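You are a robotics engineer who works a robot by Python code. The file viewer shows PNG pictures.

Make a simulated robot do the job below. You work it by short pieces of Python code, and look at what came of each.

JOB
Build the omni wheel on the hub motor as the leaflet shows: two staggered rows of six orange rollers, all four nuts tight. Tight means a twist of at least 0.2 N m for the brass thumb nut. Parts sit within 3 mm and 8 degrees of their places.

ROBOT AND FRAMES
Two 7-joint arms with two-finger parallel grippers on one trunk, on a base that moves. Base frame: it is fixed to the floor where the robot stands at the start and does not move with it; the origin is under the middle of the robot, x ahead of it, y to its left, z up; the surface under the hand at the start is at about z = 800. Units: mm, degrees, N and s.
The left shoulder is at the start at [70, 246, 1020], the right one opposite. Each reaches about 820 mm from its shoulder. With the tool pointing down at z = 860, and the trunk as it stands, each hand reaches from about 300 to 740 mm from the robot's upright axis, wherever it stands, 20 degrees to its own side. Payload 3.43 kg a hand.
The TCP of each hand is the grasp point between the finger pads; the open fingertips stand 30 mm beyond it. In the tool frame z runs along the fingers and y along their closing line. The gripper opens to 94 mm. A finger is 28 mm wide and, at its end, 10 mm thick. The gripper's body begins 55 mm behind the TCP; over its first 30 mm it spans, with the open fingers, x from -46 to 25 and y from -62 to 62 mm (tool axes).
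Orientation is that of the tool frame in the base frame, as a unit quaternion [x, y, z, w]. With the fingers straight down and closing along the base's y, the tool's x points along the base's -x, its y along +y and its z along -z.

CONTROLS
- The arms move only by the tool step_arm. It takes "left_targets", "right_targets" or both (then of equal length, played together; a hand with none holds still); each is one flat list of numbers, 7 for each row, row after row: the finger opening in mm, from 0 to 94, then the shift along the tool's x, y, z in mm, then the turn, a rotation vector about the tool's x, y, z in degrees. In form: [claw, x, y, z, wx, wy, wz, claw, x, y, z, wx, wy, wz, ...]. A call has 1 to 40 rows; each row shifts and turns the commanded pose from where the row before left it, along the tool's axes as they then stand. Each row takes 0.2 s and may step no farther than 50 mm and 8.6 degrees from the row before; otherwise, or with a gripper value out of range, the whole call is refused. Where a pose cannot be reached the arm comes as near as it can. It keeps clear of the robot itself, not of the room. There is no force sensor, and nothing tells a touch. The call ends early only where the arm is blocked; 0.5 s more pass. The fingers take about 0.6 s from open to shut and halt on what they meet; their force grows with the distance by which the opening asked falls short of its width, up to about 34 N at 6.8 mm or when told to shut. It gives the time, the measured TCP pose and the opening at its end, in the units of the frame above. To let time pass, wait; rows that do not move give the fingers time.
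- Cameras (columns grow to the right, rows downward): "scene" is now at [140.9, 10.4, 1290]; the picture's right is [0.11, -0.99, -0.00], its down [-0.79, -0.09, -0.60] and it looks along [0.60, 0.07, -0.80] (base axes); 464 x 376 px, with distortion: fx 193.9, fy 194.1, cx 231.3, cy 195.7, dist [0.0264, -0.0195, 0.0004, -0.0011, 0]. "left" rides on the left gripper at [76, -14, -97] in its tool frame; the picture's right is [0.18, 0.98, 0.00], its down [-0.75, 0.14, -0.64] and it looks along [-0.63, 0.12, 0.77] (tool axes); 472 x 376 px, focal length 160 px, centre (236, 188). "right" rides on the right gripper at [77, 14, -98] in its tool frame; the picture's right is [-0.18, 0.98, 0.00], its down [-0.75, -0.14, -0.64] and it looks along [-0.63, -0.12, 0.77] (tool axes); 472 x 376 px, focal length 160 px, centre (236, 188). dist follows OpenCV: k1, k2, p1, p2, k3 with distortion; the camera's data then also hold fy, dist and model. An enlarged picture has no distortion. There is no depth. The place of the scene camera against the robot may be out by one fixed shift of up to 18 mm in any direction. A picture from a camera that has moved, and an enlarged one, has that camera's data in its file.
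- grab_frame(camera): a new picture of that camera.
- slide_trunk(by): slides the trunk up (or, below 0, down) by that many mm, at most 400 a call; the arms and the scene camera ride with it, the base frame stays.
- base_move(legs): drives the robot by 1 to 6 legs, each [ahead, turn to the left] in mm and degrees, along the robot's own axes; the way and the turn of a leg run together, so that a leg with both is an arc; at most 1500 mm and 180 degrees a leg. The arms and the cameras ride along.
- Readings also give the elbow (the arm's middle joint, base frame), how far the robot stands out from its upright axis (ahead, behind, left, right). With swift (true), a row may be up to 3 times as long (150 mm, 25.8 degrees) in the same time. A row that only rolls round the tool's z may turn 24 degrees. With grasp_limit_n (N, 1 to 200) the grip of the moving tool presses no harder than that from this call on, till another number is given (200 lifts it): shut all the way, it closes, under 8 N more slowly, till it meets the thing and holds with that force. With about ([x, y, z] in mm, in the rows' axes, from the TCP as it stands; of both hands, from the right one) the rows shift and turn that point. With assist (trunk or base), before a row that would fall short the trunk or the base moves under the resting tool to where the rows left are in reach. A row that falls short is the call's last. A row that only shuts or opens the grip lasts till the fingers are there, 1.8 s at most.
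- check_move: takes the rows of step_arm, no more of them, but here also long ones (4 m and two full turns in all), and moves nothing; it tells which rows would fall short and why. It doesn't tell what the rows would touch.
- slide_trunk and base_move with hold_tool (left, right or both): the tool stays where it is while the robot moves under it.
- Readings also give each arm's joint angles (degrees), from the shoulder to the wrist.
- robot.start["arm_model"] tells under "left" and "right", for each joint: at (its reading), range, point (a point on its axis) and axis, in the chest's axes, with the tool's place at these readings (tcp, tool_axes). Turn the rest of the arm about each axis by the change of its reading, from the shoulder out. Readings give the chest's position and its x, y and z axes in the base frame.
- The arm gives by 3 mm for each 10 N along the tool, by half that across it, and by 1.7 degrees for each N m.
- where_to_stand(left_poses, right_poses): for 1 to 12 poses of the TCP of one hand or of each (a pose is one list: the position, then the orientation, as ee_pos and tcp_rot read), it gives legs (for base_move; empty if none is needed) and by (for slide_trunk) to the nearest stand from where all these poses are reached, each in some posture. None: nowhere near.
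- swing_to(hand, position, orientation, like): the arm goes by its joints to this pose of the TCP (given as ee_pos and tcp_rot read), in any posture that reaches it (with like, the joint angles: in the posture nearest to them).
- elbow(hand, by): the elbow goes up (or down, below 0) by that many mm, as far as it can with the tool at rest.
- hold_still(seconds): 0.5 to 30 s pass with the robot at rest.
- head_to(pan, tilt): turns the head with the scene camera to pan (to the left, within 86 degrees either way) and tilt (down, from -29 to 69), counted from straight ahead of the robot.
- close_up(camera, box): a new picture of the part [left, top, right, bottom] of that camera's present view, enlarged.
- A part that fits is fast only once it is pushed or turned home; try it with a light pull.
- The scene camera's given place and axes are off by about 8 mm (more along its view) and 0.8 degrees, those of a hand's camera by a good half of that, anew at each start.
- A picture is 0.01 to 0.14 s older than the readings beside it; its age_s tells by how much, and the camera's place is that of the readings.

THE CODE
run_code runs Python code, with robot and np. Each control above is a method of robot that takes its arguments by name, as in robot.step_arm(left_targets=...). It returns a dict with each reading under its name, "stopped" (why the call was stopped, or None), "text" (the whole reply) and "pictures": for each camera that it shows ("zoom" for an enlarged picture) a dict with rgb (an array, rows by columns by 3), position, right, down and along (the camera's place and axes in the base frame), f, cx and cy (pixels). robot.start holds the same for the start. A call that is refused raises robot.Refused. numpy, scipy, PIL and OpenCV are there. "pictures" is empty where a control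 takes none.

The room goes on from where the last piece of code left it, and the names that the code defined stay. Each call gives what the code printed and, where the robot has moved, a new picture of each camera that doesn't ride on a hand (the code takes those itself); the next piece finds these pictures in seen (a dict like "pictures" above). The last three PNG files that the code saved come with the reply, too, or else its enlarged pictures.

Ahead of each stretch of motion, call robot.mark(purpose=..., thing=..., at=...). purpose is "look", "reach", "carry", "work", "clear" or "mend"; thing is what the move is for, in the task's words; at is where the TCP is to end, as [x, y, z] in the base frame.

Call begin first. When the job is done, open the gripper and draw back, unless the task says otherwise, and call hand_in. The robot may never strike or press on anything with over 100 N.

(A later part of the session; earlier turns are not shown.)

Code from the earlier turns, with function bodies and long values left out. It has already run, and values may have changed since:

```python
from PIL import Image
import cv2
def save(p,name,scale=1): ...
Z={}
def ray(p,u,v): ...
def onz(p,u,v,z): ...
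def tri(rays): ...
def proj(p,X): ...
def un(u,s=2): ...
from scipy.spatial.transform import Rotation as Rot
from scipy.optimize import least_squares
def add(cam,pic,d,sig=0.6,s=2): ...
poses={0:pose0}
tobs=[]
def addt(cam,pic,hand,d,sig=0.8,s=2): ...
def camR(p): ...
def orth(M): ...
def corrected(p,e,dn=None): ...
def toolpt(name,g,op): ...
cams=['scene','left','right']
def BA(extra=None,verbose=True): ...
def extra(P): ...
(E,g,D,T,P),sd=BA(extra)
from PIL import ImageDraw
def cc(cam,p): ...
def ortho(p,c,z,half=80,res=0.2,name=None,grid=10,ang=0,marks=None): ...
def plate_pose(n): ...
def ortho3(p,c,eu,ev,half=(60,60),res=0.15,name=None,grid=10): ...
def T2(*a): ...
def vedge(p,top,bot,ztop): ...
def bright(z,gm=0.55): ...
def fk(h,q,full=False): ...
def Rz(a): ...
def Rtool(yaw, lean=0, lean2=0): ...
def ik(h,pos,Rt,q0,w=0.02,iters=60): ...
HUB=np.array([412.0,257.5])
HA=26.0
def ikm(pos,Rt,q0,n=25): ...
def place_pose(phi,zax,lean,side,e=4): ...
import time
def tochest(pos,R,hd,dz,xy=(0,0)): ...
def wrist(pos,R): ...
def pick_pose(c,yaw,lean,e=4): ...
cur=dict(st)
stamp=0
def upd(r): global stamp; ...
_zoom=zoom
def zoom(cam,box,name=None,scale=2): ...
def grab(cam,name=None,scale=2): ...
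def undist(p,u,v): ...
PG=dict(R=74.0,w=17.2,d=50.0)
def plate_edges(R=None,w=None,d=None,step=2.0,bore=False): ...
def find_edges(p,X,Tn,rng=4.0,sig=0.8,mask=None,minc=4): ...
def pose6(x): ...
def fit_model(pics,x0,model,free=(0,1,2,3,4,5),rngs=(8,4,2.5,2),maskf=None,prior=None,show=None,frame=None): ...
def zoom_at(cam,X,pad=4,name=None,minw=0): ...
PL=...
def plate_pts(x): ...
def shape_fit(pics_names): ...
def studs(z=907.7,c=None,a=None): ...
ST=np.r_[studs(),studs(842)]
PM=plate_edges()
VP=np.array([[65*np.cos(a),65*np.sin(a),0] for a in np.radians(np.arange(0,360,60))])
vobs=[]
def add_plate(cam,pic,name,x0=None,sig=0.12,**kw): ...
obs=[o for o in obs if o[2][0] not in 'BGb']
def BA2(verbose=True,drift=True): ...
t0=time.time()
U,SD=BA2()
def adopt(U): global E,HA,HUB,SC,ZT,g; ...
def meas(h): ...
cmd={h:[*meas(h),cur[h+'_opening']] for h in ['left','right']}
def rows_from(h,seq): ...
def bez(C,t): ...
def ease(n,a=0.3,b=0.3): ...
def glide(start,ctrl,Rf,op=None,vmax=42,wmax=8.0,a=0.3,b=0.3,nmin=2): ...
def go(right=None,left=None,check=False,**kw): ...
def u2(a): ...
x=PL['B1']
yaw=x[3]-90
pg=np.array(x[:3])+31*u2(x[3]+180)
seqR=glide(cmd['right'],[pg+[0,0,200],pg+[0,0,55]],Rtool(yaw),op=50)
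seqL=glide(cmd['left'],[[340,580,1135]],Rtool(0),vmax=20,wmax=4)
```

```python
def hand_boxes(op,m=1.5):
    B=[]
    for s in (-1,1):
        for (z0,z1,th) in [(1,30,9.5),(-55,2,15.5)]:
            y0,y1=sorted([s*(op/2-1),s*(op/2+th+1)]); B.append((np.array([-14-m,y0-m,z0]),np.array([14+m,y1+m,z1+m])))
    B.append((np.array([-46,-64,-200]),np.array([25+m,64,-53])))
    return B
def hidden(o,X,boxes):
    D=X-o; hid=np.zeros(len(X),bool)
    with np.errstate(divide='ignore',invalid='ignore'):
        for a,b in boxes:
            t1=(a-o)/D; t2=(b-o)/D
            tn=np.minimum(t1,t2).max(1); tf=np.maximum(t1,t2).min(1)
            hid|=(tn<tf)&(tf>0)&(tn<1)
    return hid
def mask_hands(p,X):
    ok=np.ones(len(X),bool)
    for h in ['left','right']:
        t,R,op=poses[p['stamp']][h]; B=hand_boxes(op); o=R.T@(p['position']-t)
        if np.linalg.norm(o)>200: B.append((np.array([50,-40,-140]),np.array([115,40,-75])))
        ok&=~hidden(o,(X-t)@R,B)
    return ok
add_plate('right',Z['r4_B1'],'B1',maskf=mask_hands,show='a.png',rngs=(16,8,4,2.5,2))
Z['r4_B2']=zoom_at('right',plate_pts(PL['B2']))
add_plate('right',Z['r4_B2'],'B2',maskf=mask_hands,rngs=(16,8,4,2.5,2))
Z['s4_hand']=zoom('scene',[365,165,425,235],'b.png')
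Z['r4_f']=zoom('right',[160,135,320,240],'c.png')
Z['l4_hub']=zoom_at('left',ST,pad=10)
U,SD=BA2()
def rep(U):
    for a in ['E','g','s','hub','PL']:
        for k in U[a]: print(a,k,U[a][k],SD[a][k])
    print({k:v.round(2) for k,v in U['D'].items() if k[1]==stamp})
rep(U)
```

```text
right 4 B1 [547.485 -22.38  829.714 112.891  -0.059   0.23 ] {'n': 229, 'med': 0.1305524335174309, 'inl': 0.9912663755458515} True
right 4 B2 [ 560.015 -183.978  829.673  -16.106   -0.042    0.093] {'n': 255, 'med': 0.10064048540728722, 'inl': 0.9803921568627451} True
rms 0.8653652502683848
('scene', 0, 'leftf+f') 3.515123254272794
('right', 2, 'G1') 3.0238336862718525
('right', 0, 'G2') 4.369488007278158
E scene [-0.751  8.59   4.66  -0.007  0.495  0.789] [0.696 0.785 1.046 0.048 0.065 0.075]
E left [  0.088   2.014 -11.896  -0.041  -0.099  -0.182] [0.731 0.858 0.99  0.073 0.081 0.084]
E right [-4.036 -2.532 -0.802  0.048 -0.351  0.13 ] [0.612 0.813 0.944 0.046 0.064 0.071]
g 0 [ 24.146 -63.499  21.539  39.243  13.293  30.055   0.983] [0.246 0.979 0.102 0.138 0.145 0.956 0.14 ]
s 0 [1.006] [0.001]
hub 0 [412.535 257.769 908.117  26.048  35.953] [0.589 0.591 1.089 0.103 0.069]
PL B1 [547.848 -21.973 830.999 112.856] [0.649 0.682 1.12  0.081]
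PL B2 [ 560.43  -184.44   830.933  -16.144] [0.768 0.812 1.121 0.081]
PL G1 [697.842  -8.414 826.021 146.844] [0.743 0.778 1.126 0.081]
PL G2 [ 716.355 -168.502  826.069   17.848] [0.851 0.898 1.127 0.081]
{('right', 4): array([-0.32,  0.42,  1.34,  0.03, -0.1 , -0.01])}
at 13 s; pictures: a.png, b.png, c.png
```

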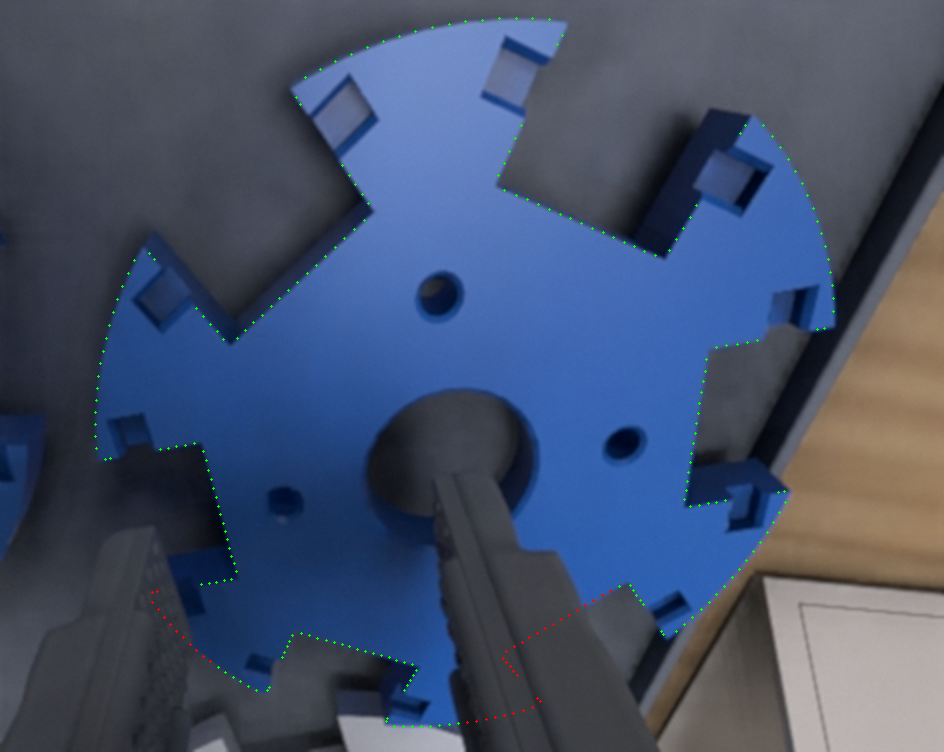

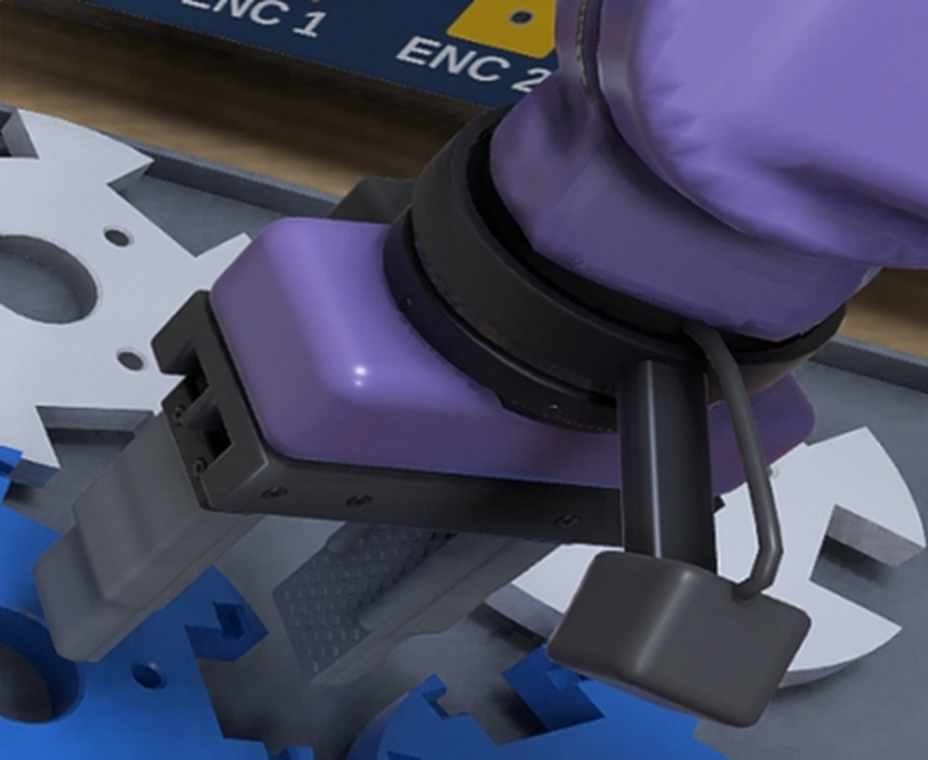

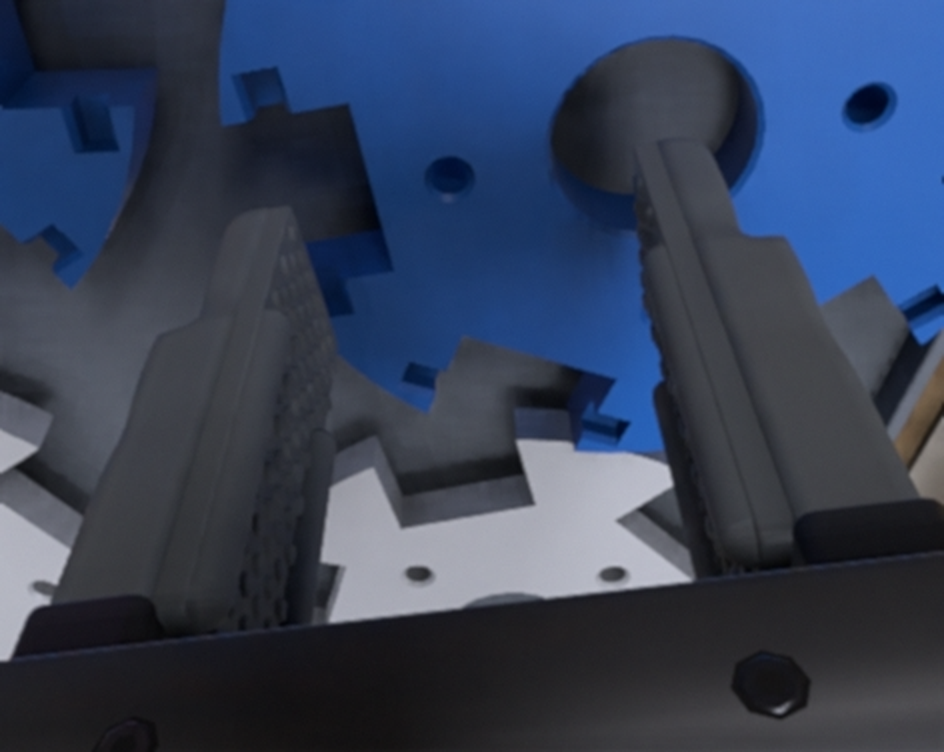

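```python
k_=1.0067
PG.update(R=74.0*k_,w=17.0*k_,d=49.73*k_); PM=plate_edges(); VP=VP*k_
addt('right',Z['r4_f'],'right',{'f-n':(290,208),'f+n':(636,151)},1.2)
addt('scene',Z['s4_hand'],'right',{'s+2':(274,492),'s+1':(359,500),'s-1':(568,520),'f-f':(273,592),'f-n':(310,683)},1.0)
U,SD=BA2(); rep(U); adopt(U)
for k in ['r_pl','r1_pl','r2_B1','r4_B1']:
    p=Z[k]; t,R,_=poses[p['stamp']]['right']; print(k,R.T@(p['position']-t),(R.T@camR(p)).ravel())
def intool(x,stp=None):
    t,R,_=poses[stamp if stp is None else stp]['right']; c,Rp=pose6(x); return R.T@(c-t),R.T@Rp
x,info=fit_model([cc('right',Z['r4_B1'])],PL['B1'],PM,maskf=mask_hands); print(x,info,intool(x))
```

```text
rms 0.8541750667268508
('scene', 0, 'leftf+f') 3.5013361362253193
('right', 2, 'G1') 3.0252959688690835
('right', 0, 'G2') 4.372419364396761
E scene [-0.881  8.531  4.881 -0.002  0.476  0.773] [0.639 0.753 1.016 0.046 0.058 0.069]
E left [  0.155   1.97  -11.862  -0.04   -0.086  -0.187] [0.711 0.853 0.985 0.073 0.079 0.081]
E right [-3.675 -2.549 -0.727  0.049 -0.337  0.116] [0.466 0.761 0.921 0.046 0.061 0.067]
g 0 [ 24.112 -63.468  21.548  39.248  13.309  30.05    0.952] [0.226 0.976 0.095 0.127 0.135 0.955 0.125]
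s 0 [0.998] [0.001]
hub 0 [412.375 258.03  908.23   26.068  35.932] [0.508 0.501 1.07  0.098 0.064]
PL B1 [547.725 -21.502 831.152 112.879] [0.486 0.437 1.092 0.073]
PL B2 [ 560.365 -183.872  831.085  -16.121] [0.58  0.518 1.094 0.073]
PL G1 [697.63   -7.89  826.176 146.867] [0.577 0.521 1.098 0.073]
PL G2 [ 716.196 -167.881  826.224   17.871] [0.665 0.589 1.099 0.073]
{('right', 4): array([-0.34,  0.53,  1.48,  0.03, -0.1 , -0.01]), ('scene', 4): array([ 0.04,  0.06, -0.06,  0.02, -0.  ,  0.02])}
r_pl [ 76.13   15.148 -98.4  ] [-0.182 -0.753 -0.633  0.983 -0.14  -0.116 -0.001 -0.643  0.766]
r1_pl [ 77.061  13.986 -96.3  ] [-0.183 -0.752 -0.633  0.983 -0.139 -0.118  0.001 -0.644  0.765]
r2_B1 [ 75.793  14.171 -96.9  ] [-0.185 -0.753 -0.632  0.983 -0.141 -0.12   0.001 -0.643  0.766]
r4_B1 [ 76.539  13.928 -95.89 ] [-0.184 -0.754 -0.631  0.983 -0.142 -0.118 -0.    -0.642  0.767]
[547.913 -22.016 829.288 112.907  -0.054   0.193] {'n': 229, 'med': 0.13334233142216173, 'inl': 0.9912663755458515} (array([ 0.642, 31.066, 57.039]), array([[-0.003,  1.   ,  0.   ],
       [ 1.   ,  0.003,  0.   ],
       [ 0.   ,  0.   , -1.   ]]))
at 13 s; pictures: none, as the robot has not moved
```

```python
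MNT={'right':(np.array([76.5,14,-97.]),orth(np.array([[-0.1834,-0.7530,-0.6322],[0.983,-0.1405,-0.118],[0,-0.6428,0.766]]))),
     'left':(np.array([76.5,-14,-97.]),orth(np.array([[0.1834,-0.7530,-0.6322],[0.983,0.1405,0.118],[0,-0.6428,0.766]])))}
normed=set()
def normalize(h,p):
    if p.get('norm'): return p
    s=p['stamp']; t,R,op=poses[s][h]; mt,mR=MNT[h]
    if (s,h) not in normed:
        Rc=orth(camR(p))@mR.T; Rm=R@Rot.from_rotvec(0.5*Rot.from_matrix(R.T@Rc).as_rotvec()).as_matrix()
        tm=0.5*(t+p['position']-Rm@mt); poses[s][h]=(tm,Rm,op); normed.add((s,h)); t,R=tm,Rm
    C=R@mR; p.update(position=t+R@mt,right=C[:,0],down=C[:,1],along=C[:,2],norm=True); return p
for o in obs+tobs+vobs:
    if o[0]!='scene': normalize(o[0],o[1])
for k,z in Z.items():
    if k[0] in 'rl' and 'stamp' in z: normalize('right' if k[0]=='r' else 'left',z)
def zoom(cam,box,name=None,scale=2):
    z=_zoom(cam,box,name,scale); z['stamp']=stamp
    return normalize(cam,z) if cam!='scene' else z
def grab(cam,name=None,scale=2):
    p=robot.grab_frame(camera=cam)['pictures'][cam]; p['stamp']=stamp
    if name: save(p,name,scale)
    return normalize(cam,p) if cam!='scene' else p
from scipy.sparse import lil_matrix
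LINK=[]  # extra constraints: functions of U
def BA2(verbose=True):
    ids=[k for k in sorted(set(o[2] for o in obs)) if sum(o[2]==k for o in obs)>1 and k[0]!='t']
    X0=[tri([ray(cc(o[0],o[1]),o[3],o[4]) for o in obs if o[2]==k])[0] for k in ids]
    sts=sorted(set((o[0],o[1]['stamp']) for o in obs+tobs+vobs if o[0]!='scene')|set((o[2],o[1]['stamp']) for o in tobs)|set(('scene',min(o[1]['stamp'],3)) for o in obs+tobs+vobs if o[0]=='scene'))
    names=sorted(set(o[2] for o in vobs)); stands=[0,2]
    blocks=[('E',c,E[c]) for c in cams]+[('g',0,g),('s',0,[1.0]),('hub',0,[*HUB,ZT,HA,36])]+[('D',k,np.zeros(6)) for k in sts]+[('P',k,X) for k,X in zip(ids,X0)]+[('PL',n,PL[n][:4]) for n in names]+[('S',k,np.zeros(3)) for k in stands]
    x0=np.concatenate([np.array(b[2],float) for b in blocks])
    def unpack(x):
        U={};i=0
        for a,k,v in blocks: U.setdefault(a,{})[k]=x[i:i+len(v)]; i+=len(v)
        return U
    def rv(w): return cv2.Rodrigues(np.radians(w))[0]
    def res(x,detail=False):
        U=unpack(x); r=[]; cache={}; lab=[]; ER={c:rv(U['E'][c][3:]) for c in cams}
        def tool(h,s):
            t,R,op=poses[s][h]; d=U['D'][(h,s)]; return t+d[:3],rv(d[3:])@R,op
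        def cp(c,p):
            key=(c,p['stamp'] if c!='scene' else min(p['stamp'],3))
            if key not in cache:
                if c=='scene':
                    b=SC3 if key[1]==3 else p; d=U['D'][key]; C=rv(d[3:])@camR(b); o=b['position']+d[:3]
                else:
                    t,R,_=tool(c,p['stamp']); C=R@MNT[c][1]; o=t+R@MNT[c][0]
                o=o+C@U['E'][c][:3]; C=C@ER[c]
                cache[key]=dict(position=o,right=C[:,0],down=C[:,1],along=C[:,2])
            return {**cache[key],'f':p['f'],'cx':p['cx'],'cy':p['cy']}
        def sw(X,stp):
            if stp in U['S']: d=U['S'][stp]; return X@rv(np.array([0,0,d[2]])).T+[d[0],d[1],0]
            return X
        h=U['hub'][0]; P=dict(U.get('P',{}))
        for i in range(4): a=np.radians(h[3]+180-90*i); P[f't{i}']=np.array([h[0]+h[4]*np.cos(a),h[1]+h[4]*np.sin(a),h[2]])
        for c,p,k,u,v,s in obs:
            if k in P: r.append((proj(cp(c,p),sw(P[k],p['stamp']))[0]-[u,v])/s); lab.append((c,p['stamp'],k))
        for c,p,hd,k,u,v,s in tobs:
            t,R,op=tool(hd,p['stamp']); X=t+R@toolpt(k,U['g'][0],op)
            r.append((proj(cp(c,p),X)[0]-[u,v])/s); lab.append((c,p['stamp'],hd+k))
        for c,p,n,uv,s in vobs:
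            y=U['PL'][n]; r.append(((proj(cp(c,p),sw(U['s'][0][0]*VP@rv(np.array([0,0,y[3]])).T+y[:3],p['stamp']))-uv)/s).ravel()); lab.append((c,p['stamp'],n))
        if detail: return lab,r
        r.append(U['E']['scene']/[10,10,12,.6,.6,.6])
        for c in ['left','right']: r.append(U['E'][c]/[3,3,7,.4,.4,.4])
        for d in U['D'].values(): r.append(d/[.5,.5,.5,.08,.08,.08])
        for d in U['S'].values(): r.append(d/[1,1,.1])
        gg=U['g'][0]; r.append([(gg[5]-30)/0.5,gg[6]/0.7,(U['s'][0][0]-1)/0.001,(h[4]-36)/0.05])
        L=U['PL']
        for a,b in [('B1','B2'),('G1','G2')]: r.append([(L[a][2]-L[b][2])/0.1])
        for f in LINK: r.append(f(U))
        return np.concatenate(r)
    sol=least_squares(res,x0,loss='soft_l1',f_scale=2,x_scale='jac',max_nfev=25)
    lab,rr=res(sol.x,True)
    if verbose:
        print('rms',np.sqrt((np.concatenate(rr)**2).mean()))
        for l,q in zip(lab,rr):
            if np.abs(q).max()>2.5: print(l,np.abs(q).max().round(1))
    cov=np.linalg.pinv(sol.jac.T@sol.jac)
    return unpack(sol.x),unpack(np.sqrt(np.diag(cov)))
SC3={k:Z['s2_hub'][k] for k in('position','right','down','along')}
print(SC3,{k:Z['s4_hand'][k] for k in('position','right','down','along')})
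U,SD=BA2(); rep(U); adopt(U)
x,info=fit_model([cc('right',Z['r4_B1'])],PL['B1'],PM,maskf=mask_hands); print(x,info,intool(x))
print(poses[stamp]['right'][0],cmd['right'][0])
```

```text
{'position': array([ 135.5,  155.2, 1350.3]), 'right': array([ 0.508, -0.861,  0.   ]), 'down': array([-0.688, -0.406, -0.602]), 'along': array([ 0.518,  0.306, -0.798])} {'position': array([ 135.6,  154.9, 1351.5]), 'right': array([ 0.509, -0.861,  0.   ]), 'down': array([-0.687, -0.406, -0.602]), 'along': array([ 0.518,  0.306, -0.798])}
rms 0.864349153584893
('scene', 0, 'leftf+f') 3.6
('right', 2, 'G1') 3.0
('right', 0, 'G2') 4.4
E scene [-1.915  8.187  4.166 -0.006  0.477  0.767] [0.554 0.538 0.684 0.048 0.059 0.066]
E left [  0.796   2.086 -11.37   -0.017  -0.075  -0.182] [0.154 0.378 0.5   0.07  0.063 0.059]
E right [-2.765 -2.08  -1.395  0.037 -0.34   0.105] [0.123 0.354 0.477 0.044 0.052 0.055]
g 0 [ 24.051 -63.627  21.584  39.321  13.255  30.024   1.013] [0.208 0.53  0.094 0.122 0.132 0.494 0.122]
s 0 [1.] [0.001]
hub 0 [412.005 259.061 908.396  26.075  35.972] [0.406 0.351 0.618 0.088 0.036]
PL B1 [547.621 -20.836 831.214 112.896] [0.367 0.327 0.621 0.063]
PL B2 [ 560.324 -183.428  831.153  -16.106] [0.45  0.372 0.623 0.063]
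PL G1 [697.739  -7.16  826.227 146.883] [0.399 0.4   0.626 0.063]
PL G2 [ 716.374 -167.372  826.277   17.887] [0.474 0.443 0.627 0.063]
{('right', 4): array([-0.22,  0.2 ,  0.43,  0.02, -0.07, -0.03])}
[547.791 -21.036 830.732 112.946  -0.053   0.152] {'n': 229, 'med': 0.13672759319147754, 'inl': 0.9912663755458515} (array([ 0.304, 32.056, 55.02 ]), array([[-0.002,  1.   ,  0.002],
       [ 1.   ,  0.002,  0.001],
       [ 0.001,  0.002, -1.   ]]))
[560.867 -50.366 885.719] [559.409 -49.844 886.819]
at 13 s; pictures: none, as the robot has not moved
```

```python
SCF=None
def setscene(U):
    global SCF
    d=U['D'][('scene',3)]; C=Rot.from_rotvec(np.radians(d[3:])).as_matrix()@camR(SC3); o=SC3['position']+d[:3]+C@U['E']['scene'][:3]; C=C@Rot.from_rotvec(np.radians(U['E']['scene'][3:])).as_matrix()
    SCF=dict(position=o,right=C[:,0],down=C[:,1],along=C[:,2])
setscene(U)
def cc(cam,p):
    if cam=='scene' and p['stamp']>=3: return {**p,**SCF}
    return corrected(p,E[cam])
d=U['D'][('right',4)]; t,R,_=poses[4]['right']
cmd['right'][0]=t+d[:3]; cmd['right'][1]=Rot.from_rotvec(np.radians(d[3:])).as_matrix()@R
x=PL['B1']; yaw=x[3]-90
pg=np.array(x[:3])+31*u2(x[3]+180)+[0,0,16.5]
print(pg,cmd['right'][0])
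seq=glide(cmd['right'],[pg+[0,0,25],pg],Rtool(yaw),vmax=18,a=0.3,b=0.5)
seq+=[(pg,Rtool(yaw),0)]
go(seq)
Z['r5_B1']=zoom_at('right',plate_pts(PL['B1']))
x,info=fit_model([cc('right',Z['r5_B1'])],PL['B1'],PM,maskf=mask_hands,show='a.png',rngs=(16,8,4,2.5,2)); print(x,info,intool(x))
Z['s5_B1']=zoom_at('scene',plate_pts(PL['B1']))
x,info=fit_model([cc('scene',Z['s5_B1'])],PL['B1'],PM,maskf=mask_hands,show='b.png'); print(x,info,intool(x)); print(cur['chest position'])
```

```text
[559.682 -49.394 847.714] [560.648 -50.171 886.152]
right t 14.2 pos [558.2 -49.2 848.5] err [-1.5  0.2  0.8] [ 0.29 -0.29 -0.05] open 38.2 q [134.  70.  34. 115. -59. -84.  62.]
[546.834 -20.73  831.408 112.56    0.115   0.032] {'n': 197, 'med': 0.12338393750833673, 'inl': 0.9796954314720813} (array([-0.296, 30.64 , 17.31 ]), array([[-0.005,  1.   , -0.005],
       [ 1.   ,  0.005, -0.   ],
       [ 0.   , -0.005, -1.   ]]))
[547.854 -21.058 829.432 112.581  -0.089   0.029] {'n': 191, 'med': 0.056726895248556425, 'inl': 0.9895287958115183} (array([-1.098, 29.937, 19.29 ]), array([[-0.005,  1.   , -0.007],
       [ 1.   ,  0.005,  0.003],
       [ 0.003, -0.007, -1.   ]]))
[10.5, 86.8, 1081.9]
at 14 s; pictures: scene, a.png, b.png
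```

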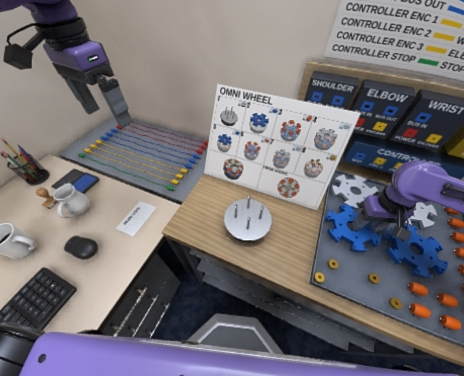

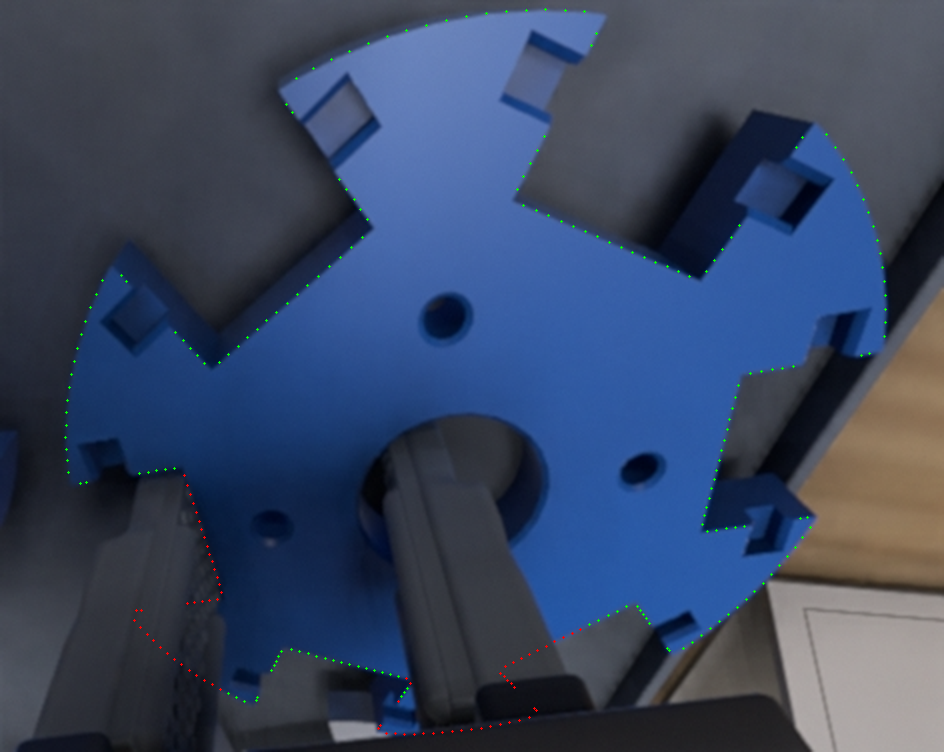

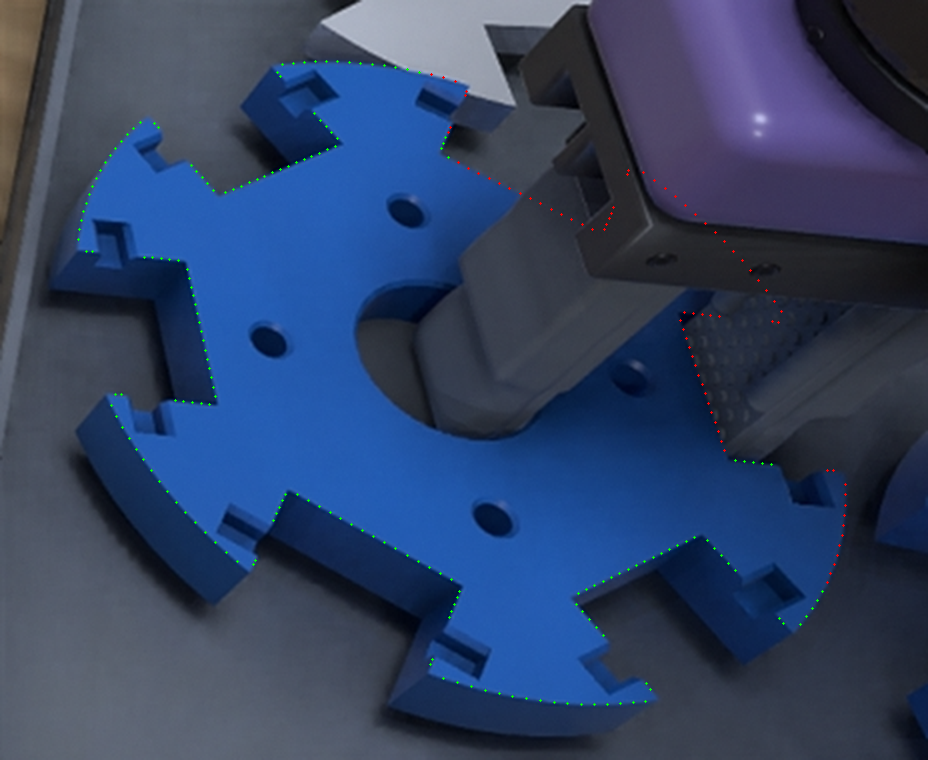

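```python
def plate_target(inh,c,yaw):
    pi,Ri=inh; R=Rz(yaw)@Ri.T; return np.array(c,float)-R@pi,R
x,info=fit_model([cc('right',Z['r5_B1'])],PL['B1'],PM,maskf=mask_hands,rngs=(16,8,4,2.5,2)); inh=intool(x)
ZF=ZT-65.9
pt,Rt=plate_target(inh,[*HUB,ZT+10+16.1],HA+90); print(pt)
p0=cmd['right'][0]
seq=glide(cmd['right'],[p0+[0,0,90],p0+[-20,0,150],np.r_[pt[:2]+[30,-80],pt[2]+45],pt+[0,0,35],pt],Rt,op=0,vmax=36,a=0.3,b=0.4)
for p_,R_,_ in seq: print((p_+R_@inh[0]).round(),end=' ')
go(seq,check=True)
robot.mark(purpose='carry',thing='blue plate',at=list(map(float,pt+[0,0,-76])))
go(seq)
xh=[*HUB,ZT+26.1,HA+90,0,0]
Z['r6']=zoom_at('right',plate_pts(xh))
x,info=fit_model([cc('right',Z['r6'])],xh,PM,maskf=mask_hands,show='a.png',rngs=(16,8,4,2.5,2)); print(x,info,intool(x))
Z['s6']=zoom_at('scene',np.r_[plate_pts(xh),plate_pts([*HUB,ZF,0,0,0])])
x,info=fit_model([cc('scene',Z['s6'])],xh,PM,maskf=mask_hands,show='b.png',rngs=(10,5,2.5,2)); print(x,info); print(cur['chest position'])
Z['l6']=zoom_at('left',np.r_[plate_pts(xh),plate_pts([*HUB,ZF,0,0,0])])
x,info=fit_model([cc('left',Z['l6'])],xh,PM,maskf=mask_hands,show='c.png',rngs=(10,5,2.5,2)); print(x,info)
```

```text
[425.261 231.435 951.806]
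[548. -21. 836.] [548. -21. 849.] [546. -20. 868.] [542. -15. 893.] [532.  -0. 920.] [518.  24. 940.] [503.  52. 953.] [489.  83. 961.] [474. 114. 966.] [460. 145. 968.] [446. 177. 967.] [435. 204. 965.] [425. 226. 960.] [419. 243. 954.] [414. 254. 947.] [412. 259. 939.] [412. 259. 934.] 17 rows: every row is in reach
right t 18.1 pos [424.9 230.7 952. ] err [-0.4 -0.7  0.2] [-0.25 -0.22 -0.13] open 38.2 q [132.  19.  56. 106. -31. -79.  87.]
[412.047 259.347 934.285 115.968  -0.318  -0.22 ] {'n': 196, 'med': 0.13973911203421374, 'inl': 0.9693877551020408} (array([-0.353, 30.74 , 17.649]), array([[-0.004,  1.   , -0.006],
       [ 1.   ,  0.004,  0.001],
       [ 0.001, -0.006, -1.   ]]))
[411.593 259.213 935.495 115.95   -0.473  -0.241] {'n': 117, 'med': 0.05927259297546284, 'inl': 1.0}
[12.6, 88.5, 1079.0]
[412.358 258.016 935.129 115.954  -0.523  -0.311] {'n': 219, 'med': 0.06099631986149877, 'inl': 0.9817351598173516}
at 18 s; pictures: scene, a.png, b.png, c.png
```

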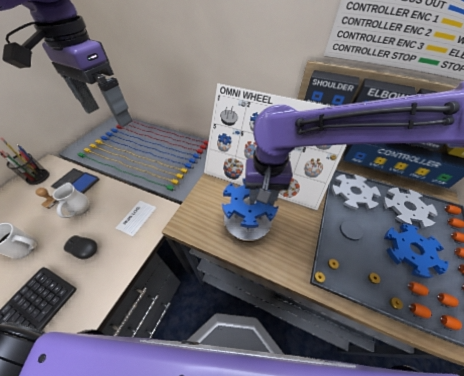

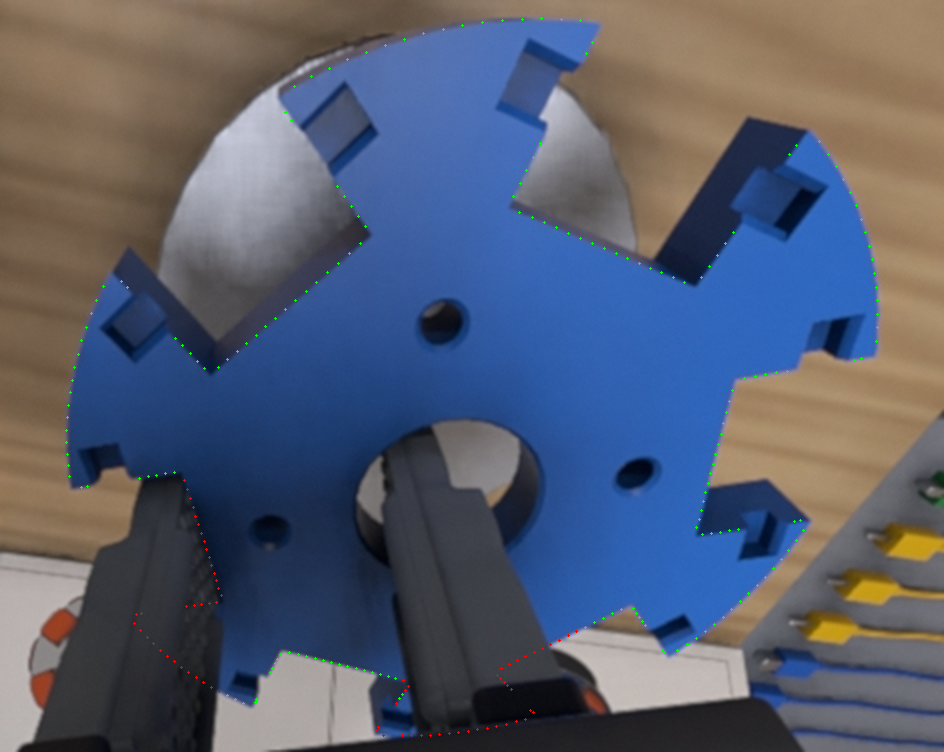

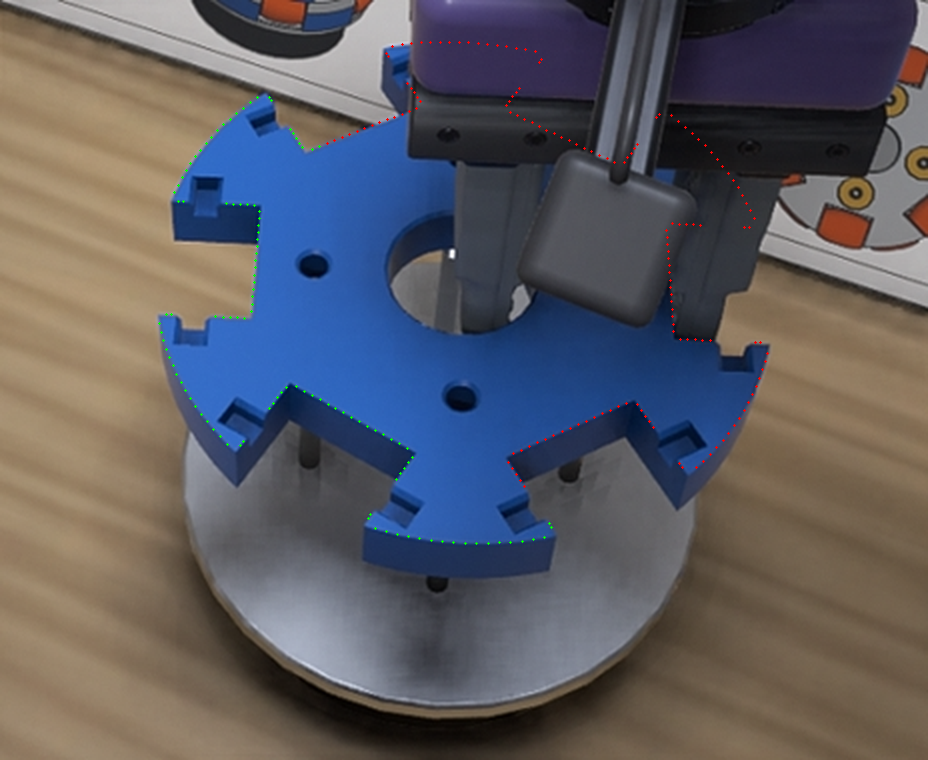

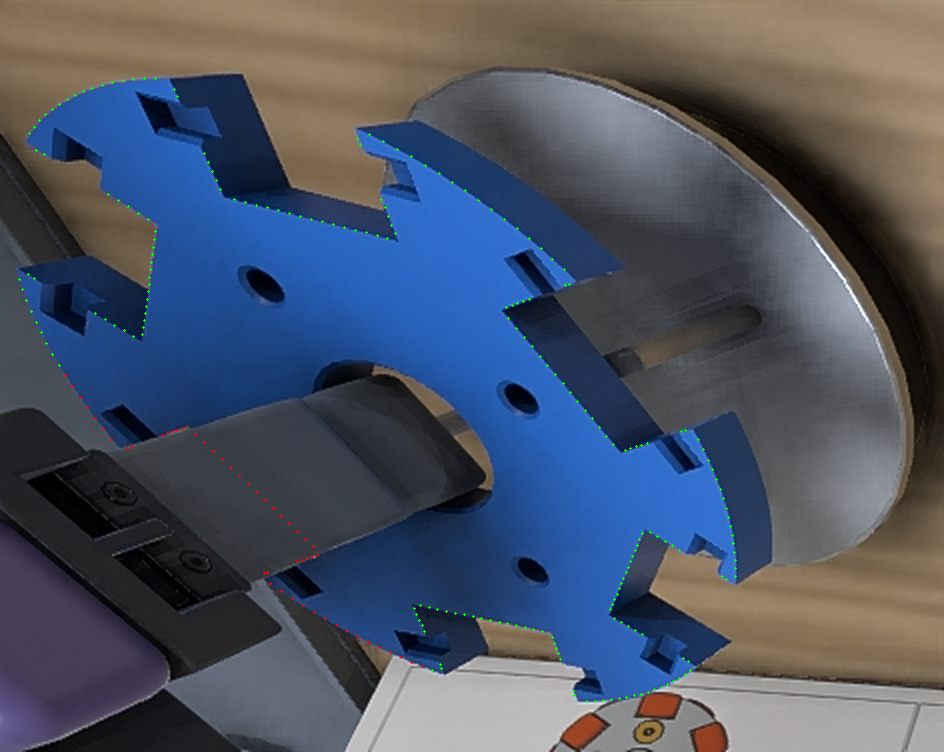

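```python
def scene_shift(names):
    out=[]
    for n in names:
        z=zoom_at('scene',plate_pts(PL[n])); x,info=fit_model([cc('scene',z)],PL[n],PM,free=(0,1,2,3),maskf=mask_hands,rngs=(8,4,2.5,2)); out.append(np.array(PL[n][:3])-x[:3]); print(n,out[-1],info)
    return np.mean(out,0)
sh=scene_shift(['B2','G1','G2'])
def overlay(p,X,name,col=(255,0,0),r=1.5,sc=2):
    I=Image.fromarray(p['rgb'].astype(np.uint8)); I=I.resize((I.width*sc,I.height*sc),Image.LANCZOS); d=ImageDraw.Draw(I)
    for u,v in proj(p,X):
        u,v=(u+.5)*sc-.5,(v+.5)*sc-.5; d.ellipse([u-r,v-r,u+r,v+r],fill=col)
    I.save(name)
def ring(c,r,n=16): return np.array([np.array(c)+r*u2(a) for a in np.arange(n)*360/n])
stt=studs(ZT)
pl=cc('left',Z['l4_hub']); p6=cc('left',Z['l6']); print(pl['position'],p6['position'])
pl.update({k:p6[k] for k in('position','right','down','along')})
overlay(pl,np.concatenate([ring(s,2.1,8) for s in stt]+[ring(s,3,10) for s in studs(ZF)]),'a.png',r=1)
ps=cc('scene',Z['s6']); ps['position']=ps['position']+sh
overlay(ps,np.concatenate([ring(s,3,10) for s in studs(ZF)]+[ring([*HUB,ZF],74,60)]),'b.png',r=1)
overlay(p6,np.concatenate([ring(s,3,10) for s in studs(ZF)]+[ring([*HUB,ZF],74,60)]),'c.png',r=1)
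x,info=fit_model([ps],xh,PM,maskf=mask_hands,rngs=(10,5,2.5,2)); print(x,info)
```

```text
B2 [ 0.346  0.454 -0.425] {'n': 270, 'med': 0.0742968561846159, 'inl': 0.9740740740740741}
G1 [-0.004  0.502 -0.298] {'n': 270, 'med': 0.10539588211547452, 'inl': 1.0}
G2 [ 0.18   0.518 -0.408] {'n': 270, 'med': 0.0813006678072731, 'inl': 1.0}
[ 259.43   566.366 1243.321] [ 259.734  566.563 1243.174]
[411.772 259.707 935.115 115.951  -0.474  -0.249] {'n': 118, 'med': 0.06091862264580826, 'inl': 1.0}
at 18 s; pictures: a.png, b.png, c.png
```

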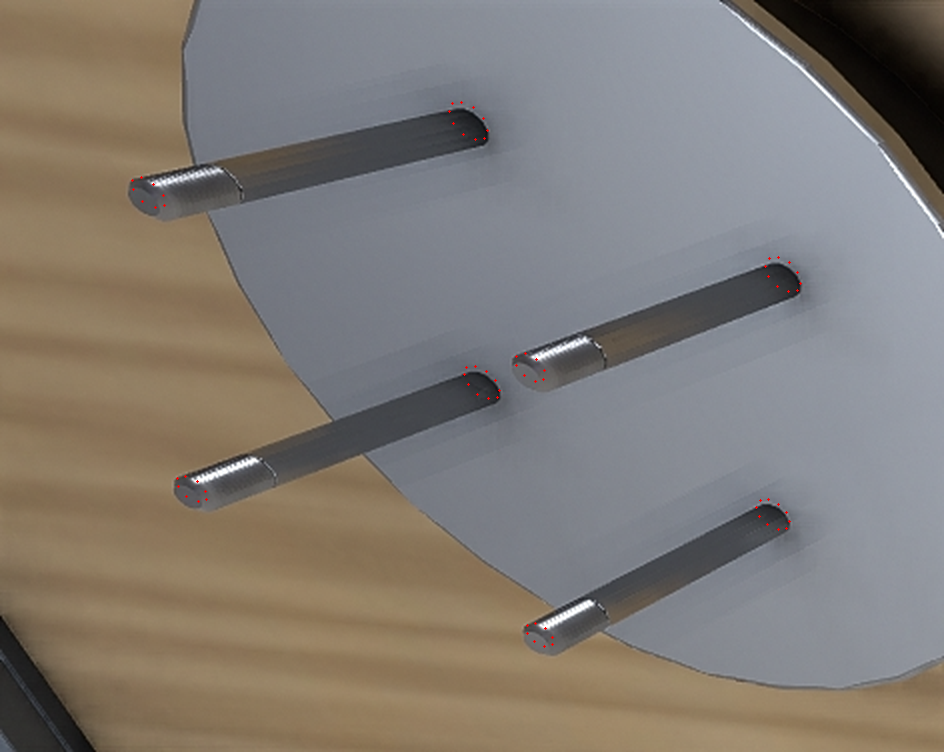

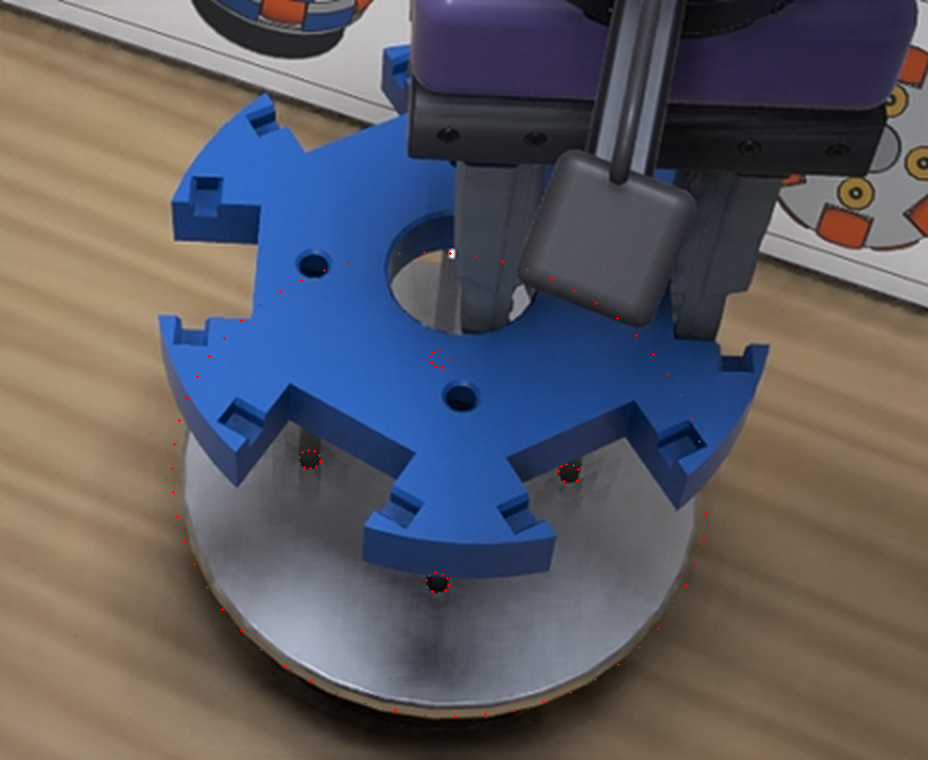

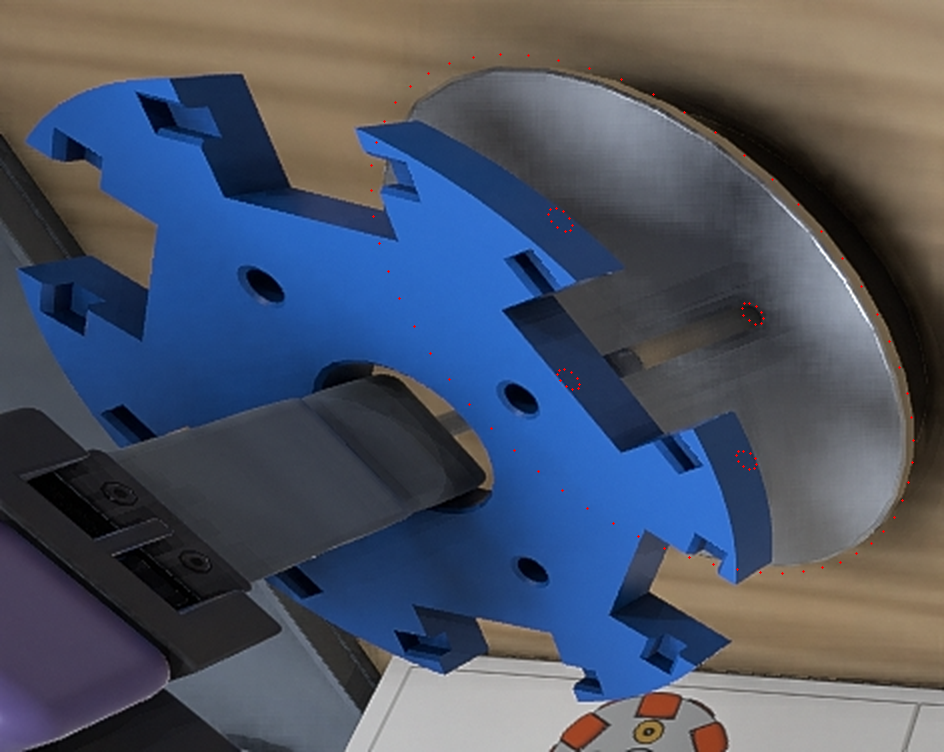

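```python
def retarget(xnow,c,yaw):
    """tool pose that takes the held plate from xnow to centre c, level, at yaw"""
    p,R,_=cmd['right']; t,Rp=pose6(xnow); dR=Rz(yaw)@Rp.T
    return np.array(c,float)+dR@(p-t),dR@R
xn=x.copy(); xn[0]-=0.1; xn[2]=934.9
p1,R1=retarget(xn,[*HUB,ZT+16.1-8],HA+90)
seq=[(p1+[0,0,13],R1,0),(p1+[0,0,9],R1,0),(p1+[0,0,6],R1,0),(p1+[0,0,3],R1,0),(p1,R1,0)]
go(seq)
def look_plate(xh,refs,show=True):
    out={}
    zr=zoom_at('right',plate_pts(xh)); x,info=fit_model([cc('right',zr)],xh,PM,maskf=mask_hands,show='a.png' if show else None,rngs=(20,10,5,2.5,2)); ih=intool(x)
    print('hand',x,info['n'],round(info['med'],2),'in tool',ih[0],'tilt',ih[1][2,:2]); out['inh']=ih; out['hand']=x; out['zr']=zr
    sh=scene_shift(refs) if refs else np.zeros(3)
    zs=zoom_at('scene',np.r_[plate_pts(xh),plate_pts([*HUB,ZF,0,0,0])]); ps=cc('scene',zs); ps['position']=ps['position']+sh
    x,info=fit_model([ps],x,PM,maskf=mask_hands,show='b.png' if show else None,rngs=(10,5,2.5,2)); print('scene',x,info['n'],round(info['med'],2)); out['scene']=x; out['zs']=zs; out['ps']=ps
    return out
o=look_plate([*HUB,ZT+8.1,HA+90,0,0],['G1'])
```

```text
right t 19.7 pos [425.5 230.1 932.9] err [-0.2 -0.6 -0.2] [-0.   -0.06 -0.25] open 38.2 q [131.  19.  55. 107. -34. -75.  86.]
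hand [412.589 258.923 915.744 116.022   0.416   0.267] 196 0.15 in tool [-0.34  30.743 17.635] tilt [ 0.001 -0.006]
G1 [-0.07   0.55  -0.235] {'n': 270, 'med': 0.10752159229304797, 'inl': 1.0}
scene [412.835 259.842 915.569 115.972   0.339   0.292] 119 0.06
at 20 s; pictures: scene, a.png, b.png
```

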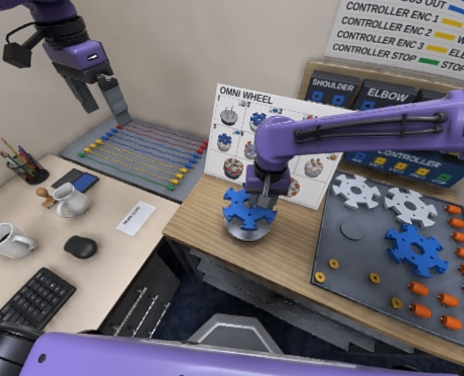

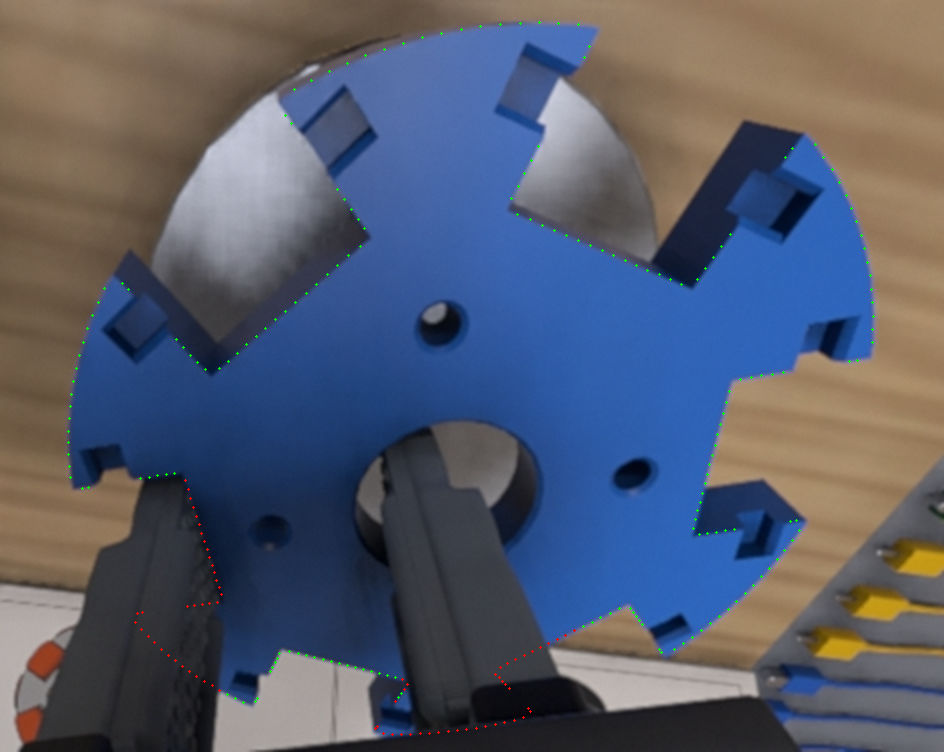

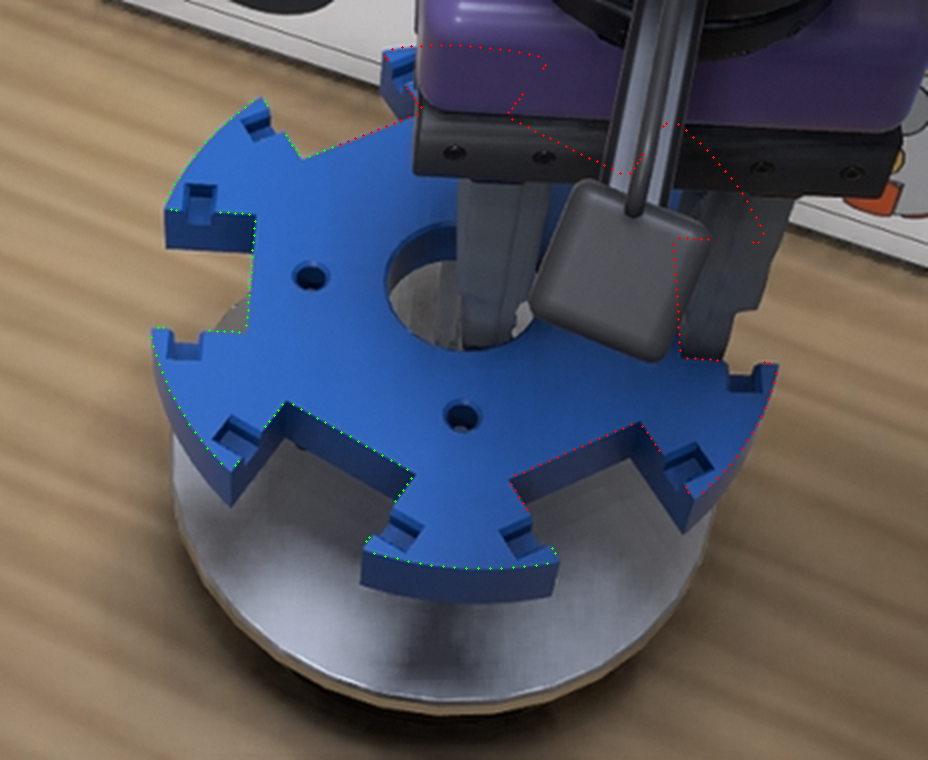

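```python
xn=o['scene'].copy(); xn[:2]=0.6*xn[:2]+0.4*HUB; xn[4:]*=0.5; xn[2]=915.8
p1,R1=retarget(xn,[*HUB,ZF+16.1],HA+90)
seq=glide(cmd['right'],[np.r_[p1[:2],p1[2]+45],p1],R1,vmax=14,a=0.3,b=0.5)
go(seq)
o=look_plate([*HUB,ZF+16.1,HA+90,0,0],['G1'])
```

```text
right t 21.4 pos [425.6 231.3 874.3] err [ 0.4  1.  -1.7] [ 0.27 -0.36 -0.24] open 38.2 q [125.  17.  52. 107. -43. -68.  88.]
hand [412.406 259.345 857.735 116.053   0.447  -0.274] 189 0.15 in tool [-0.318 30.782 17.638] tilt [ 0.002 -0.005]
G1 [-0.047  0.511  0.5  ] {'n': 270, 'med': 0.09763579312318715, 'inl': 1.0}
scene [411.987 259.928 859.054 116.035   0.335  -0.162] 108 0.08
at 21 s; pictures: scene, a.png, b.png
```

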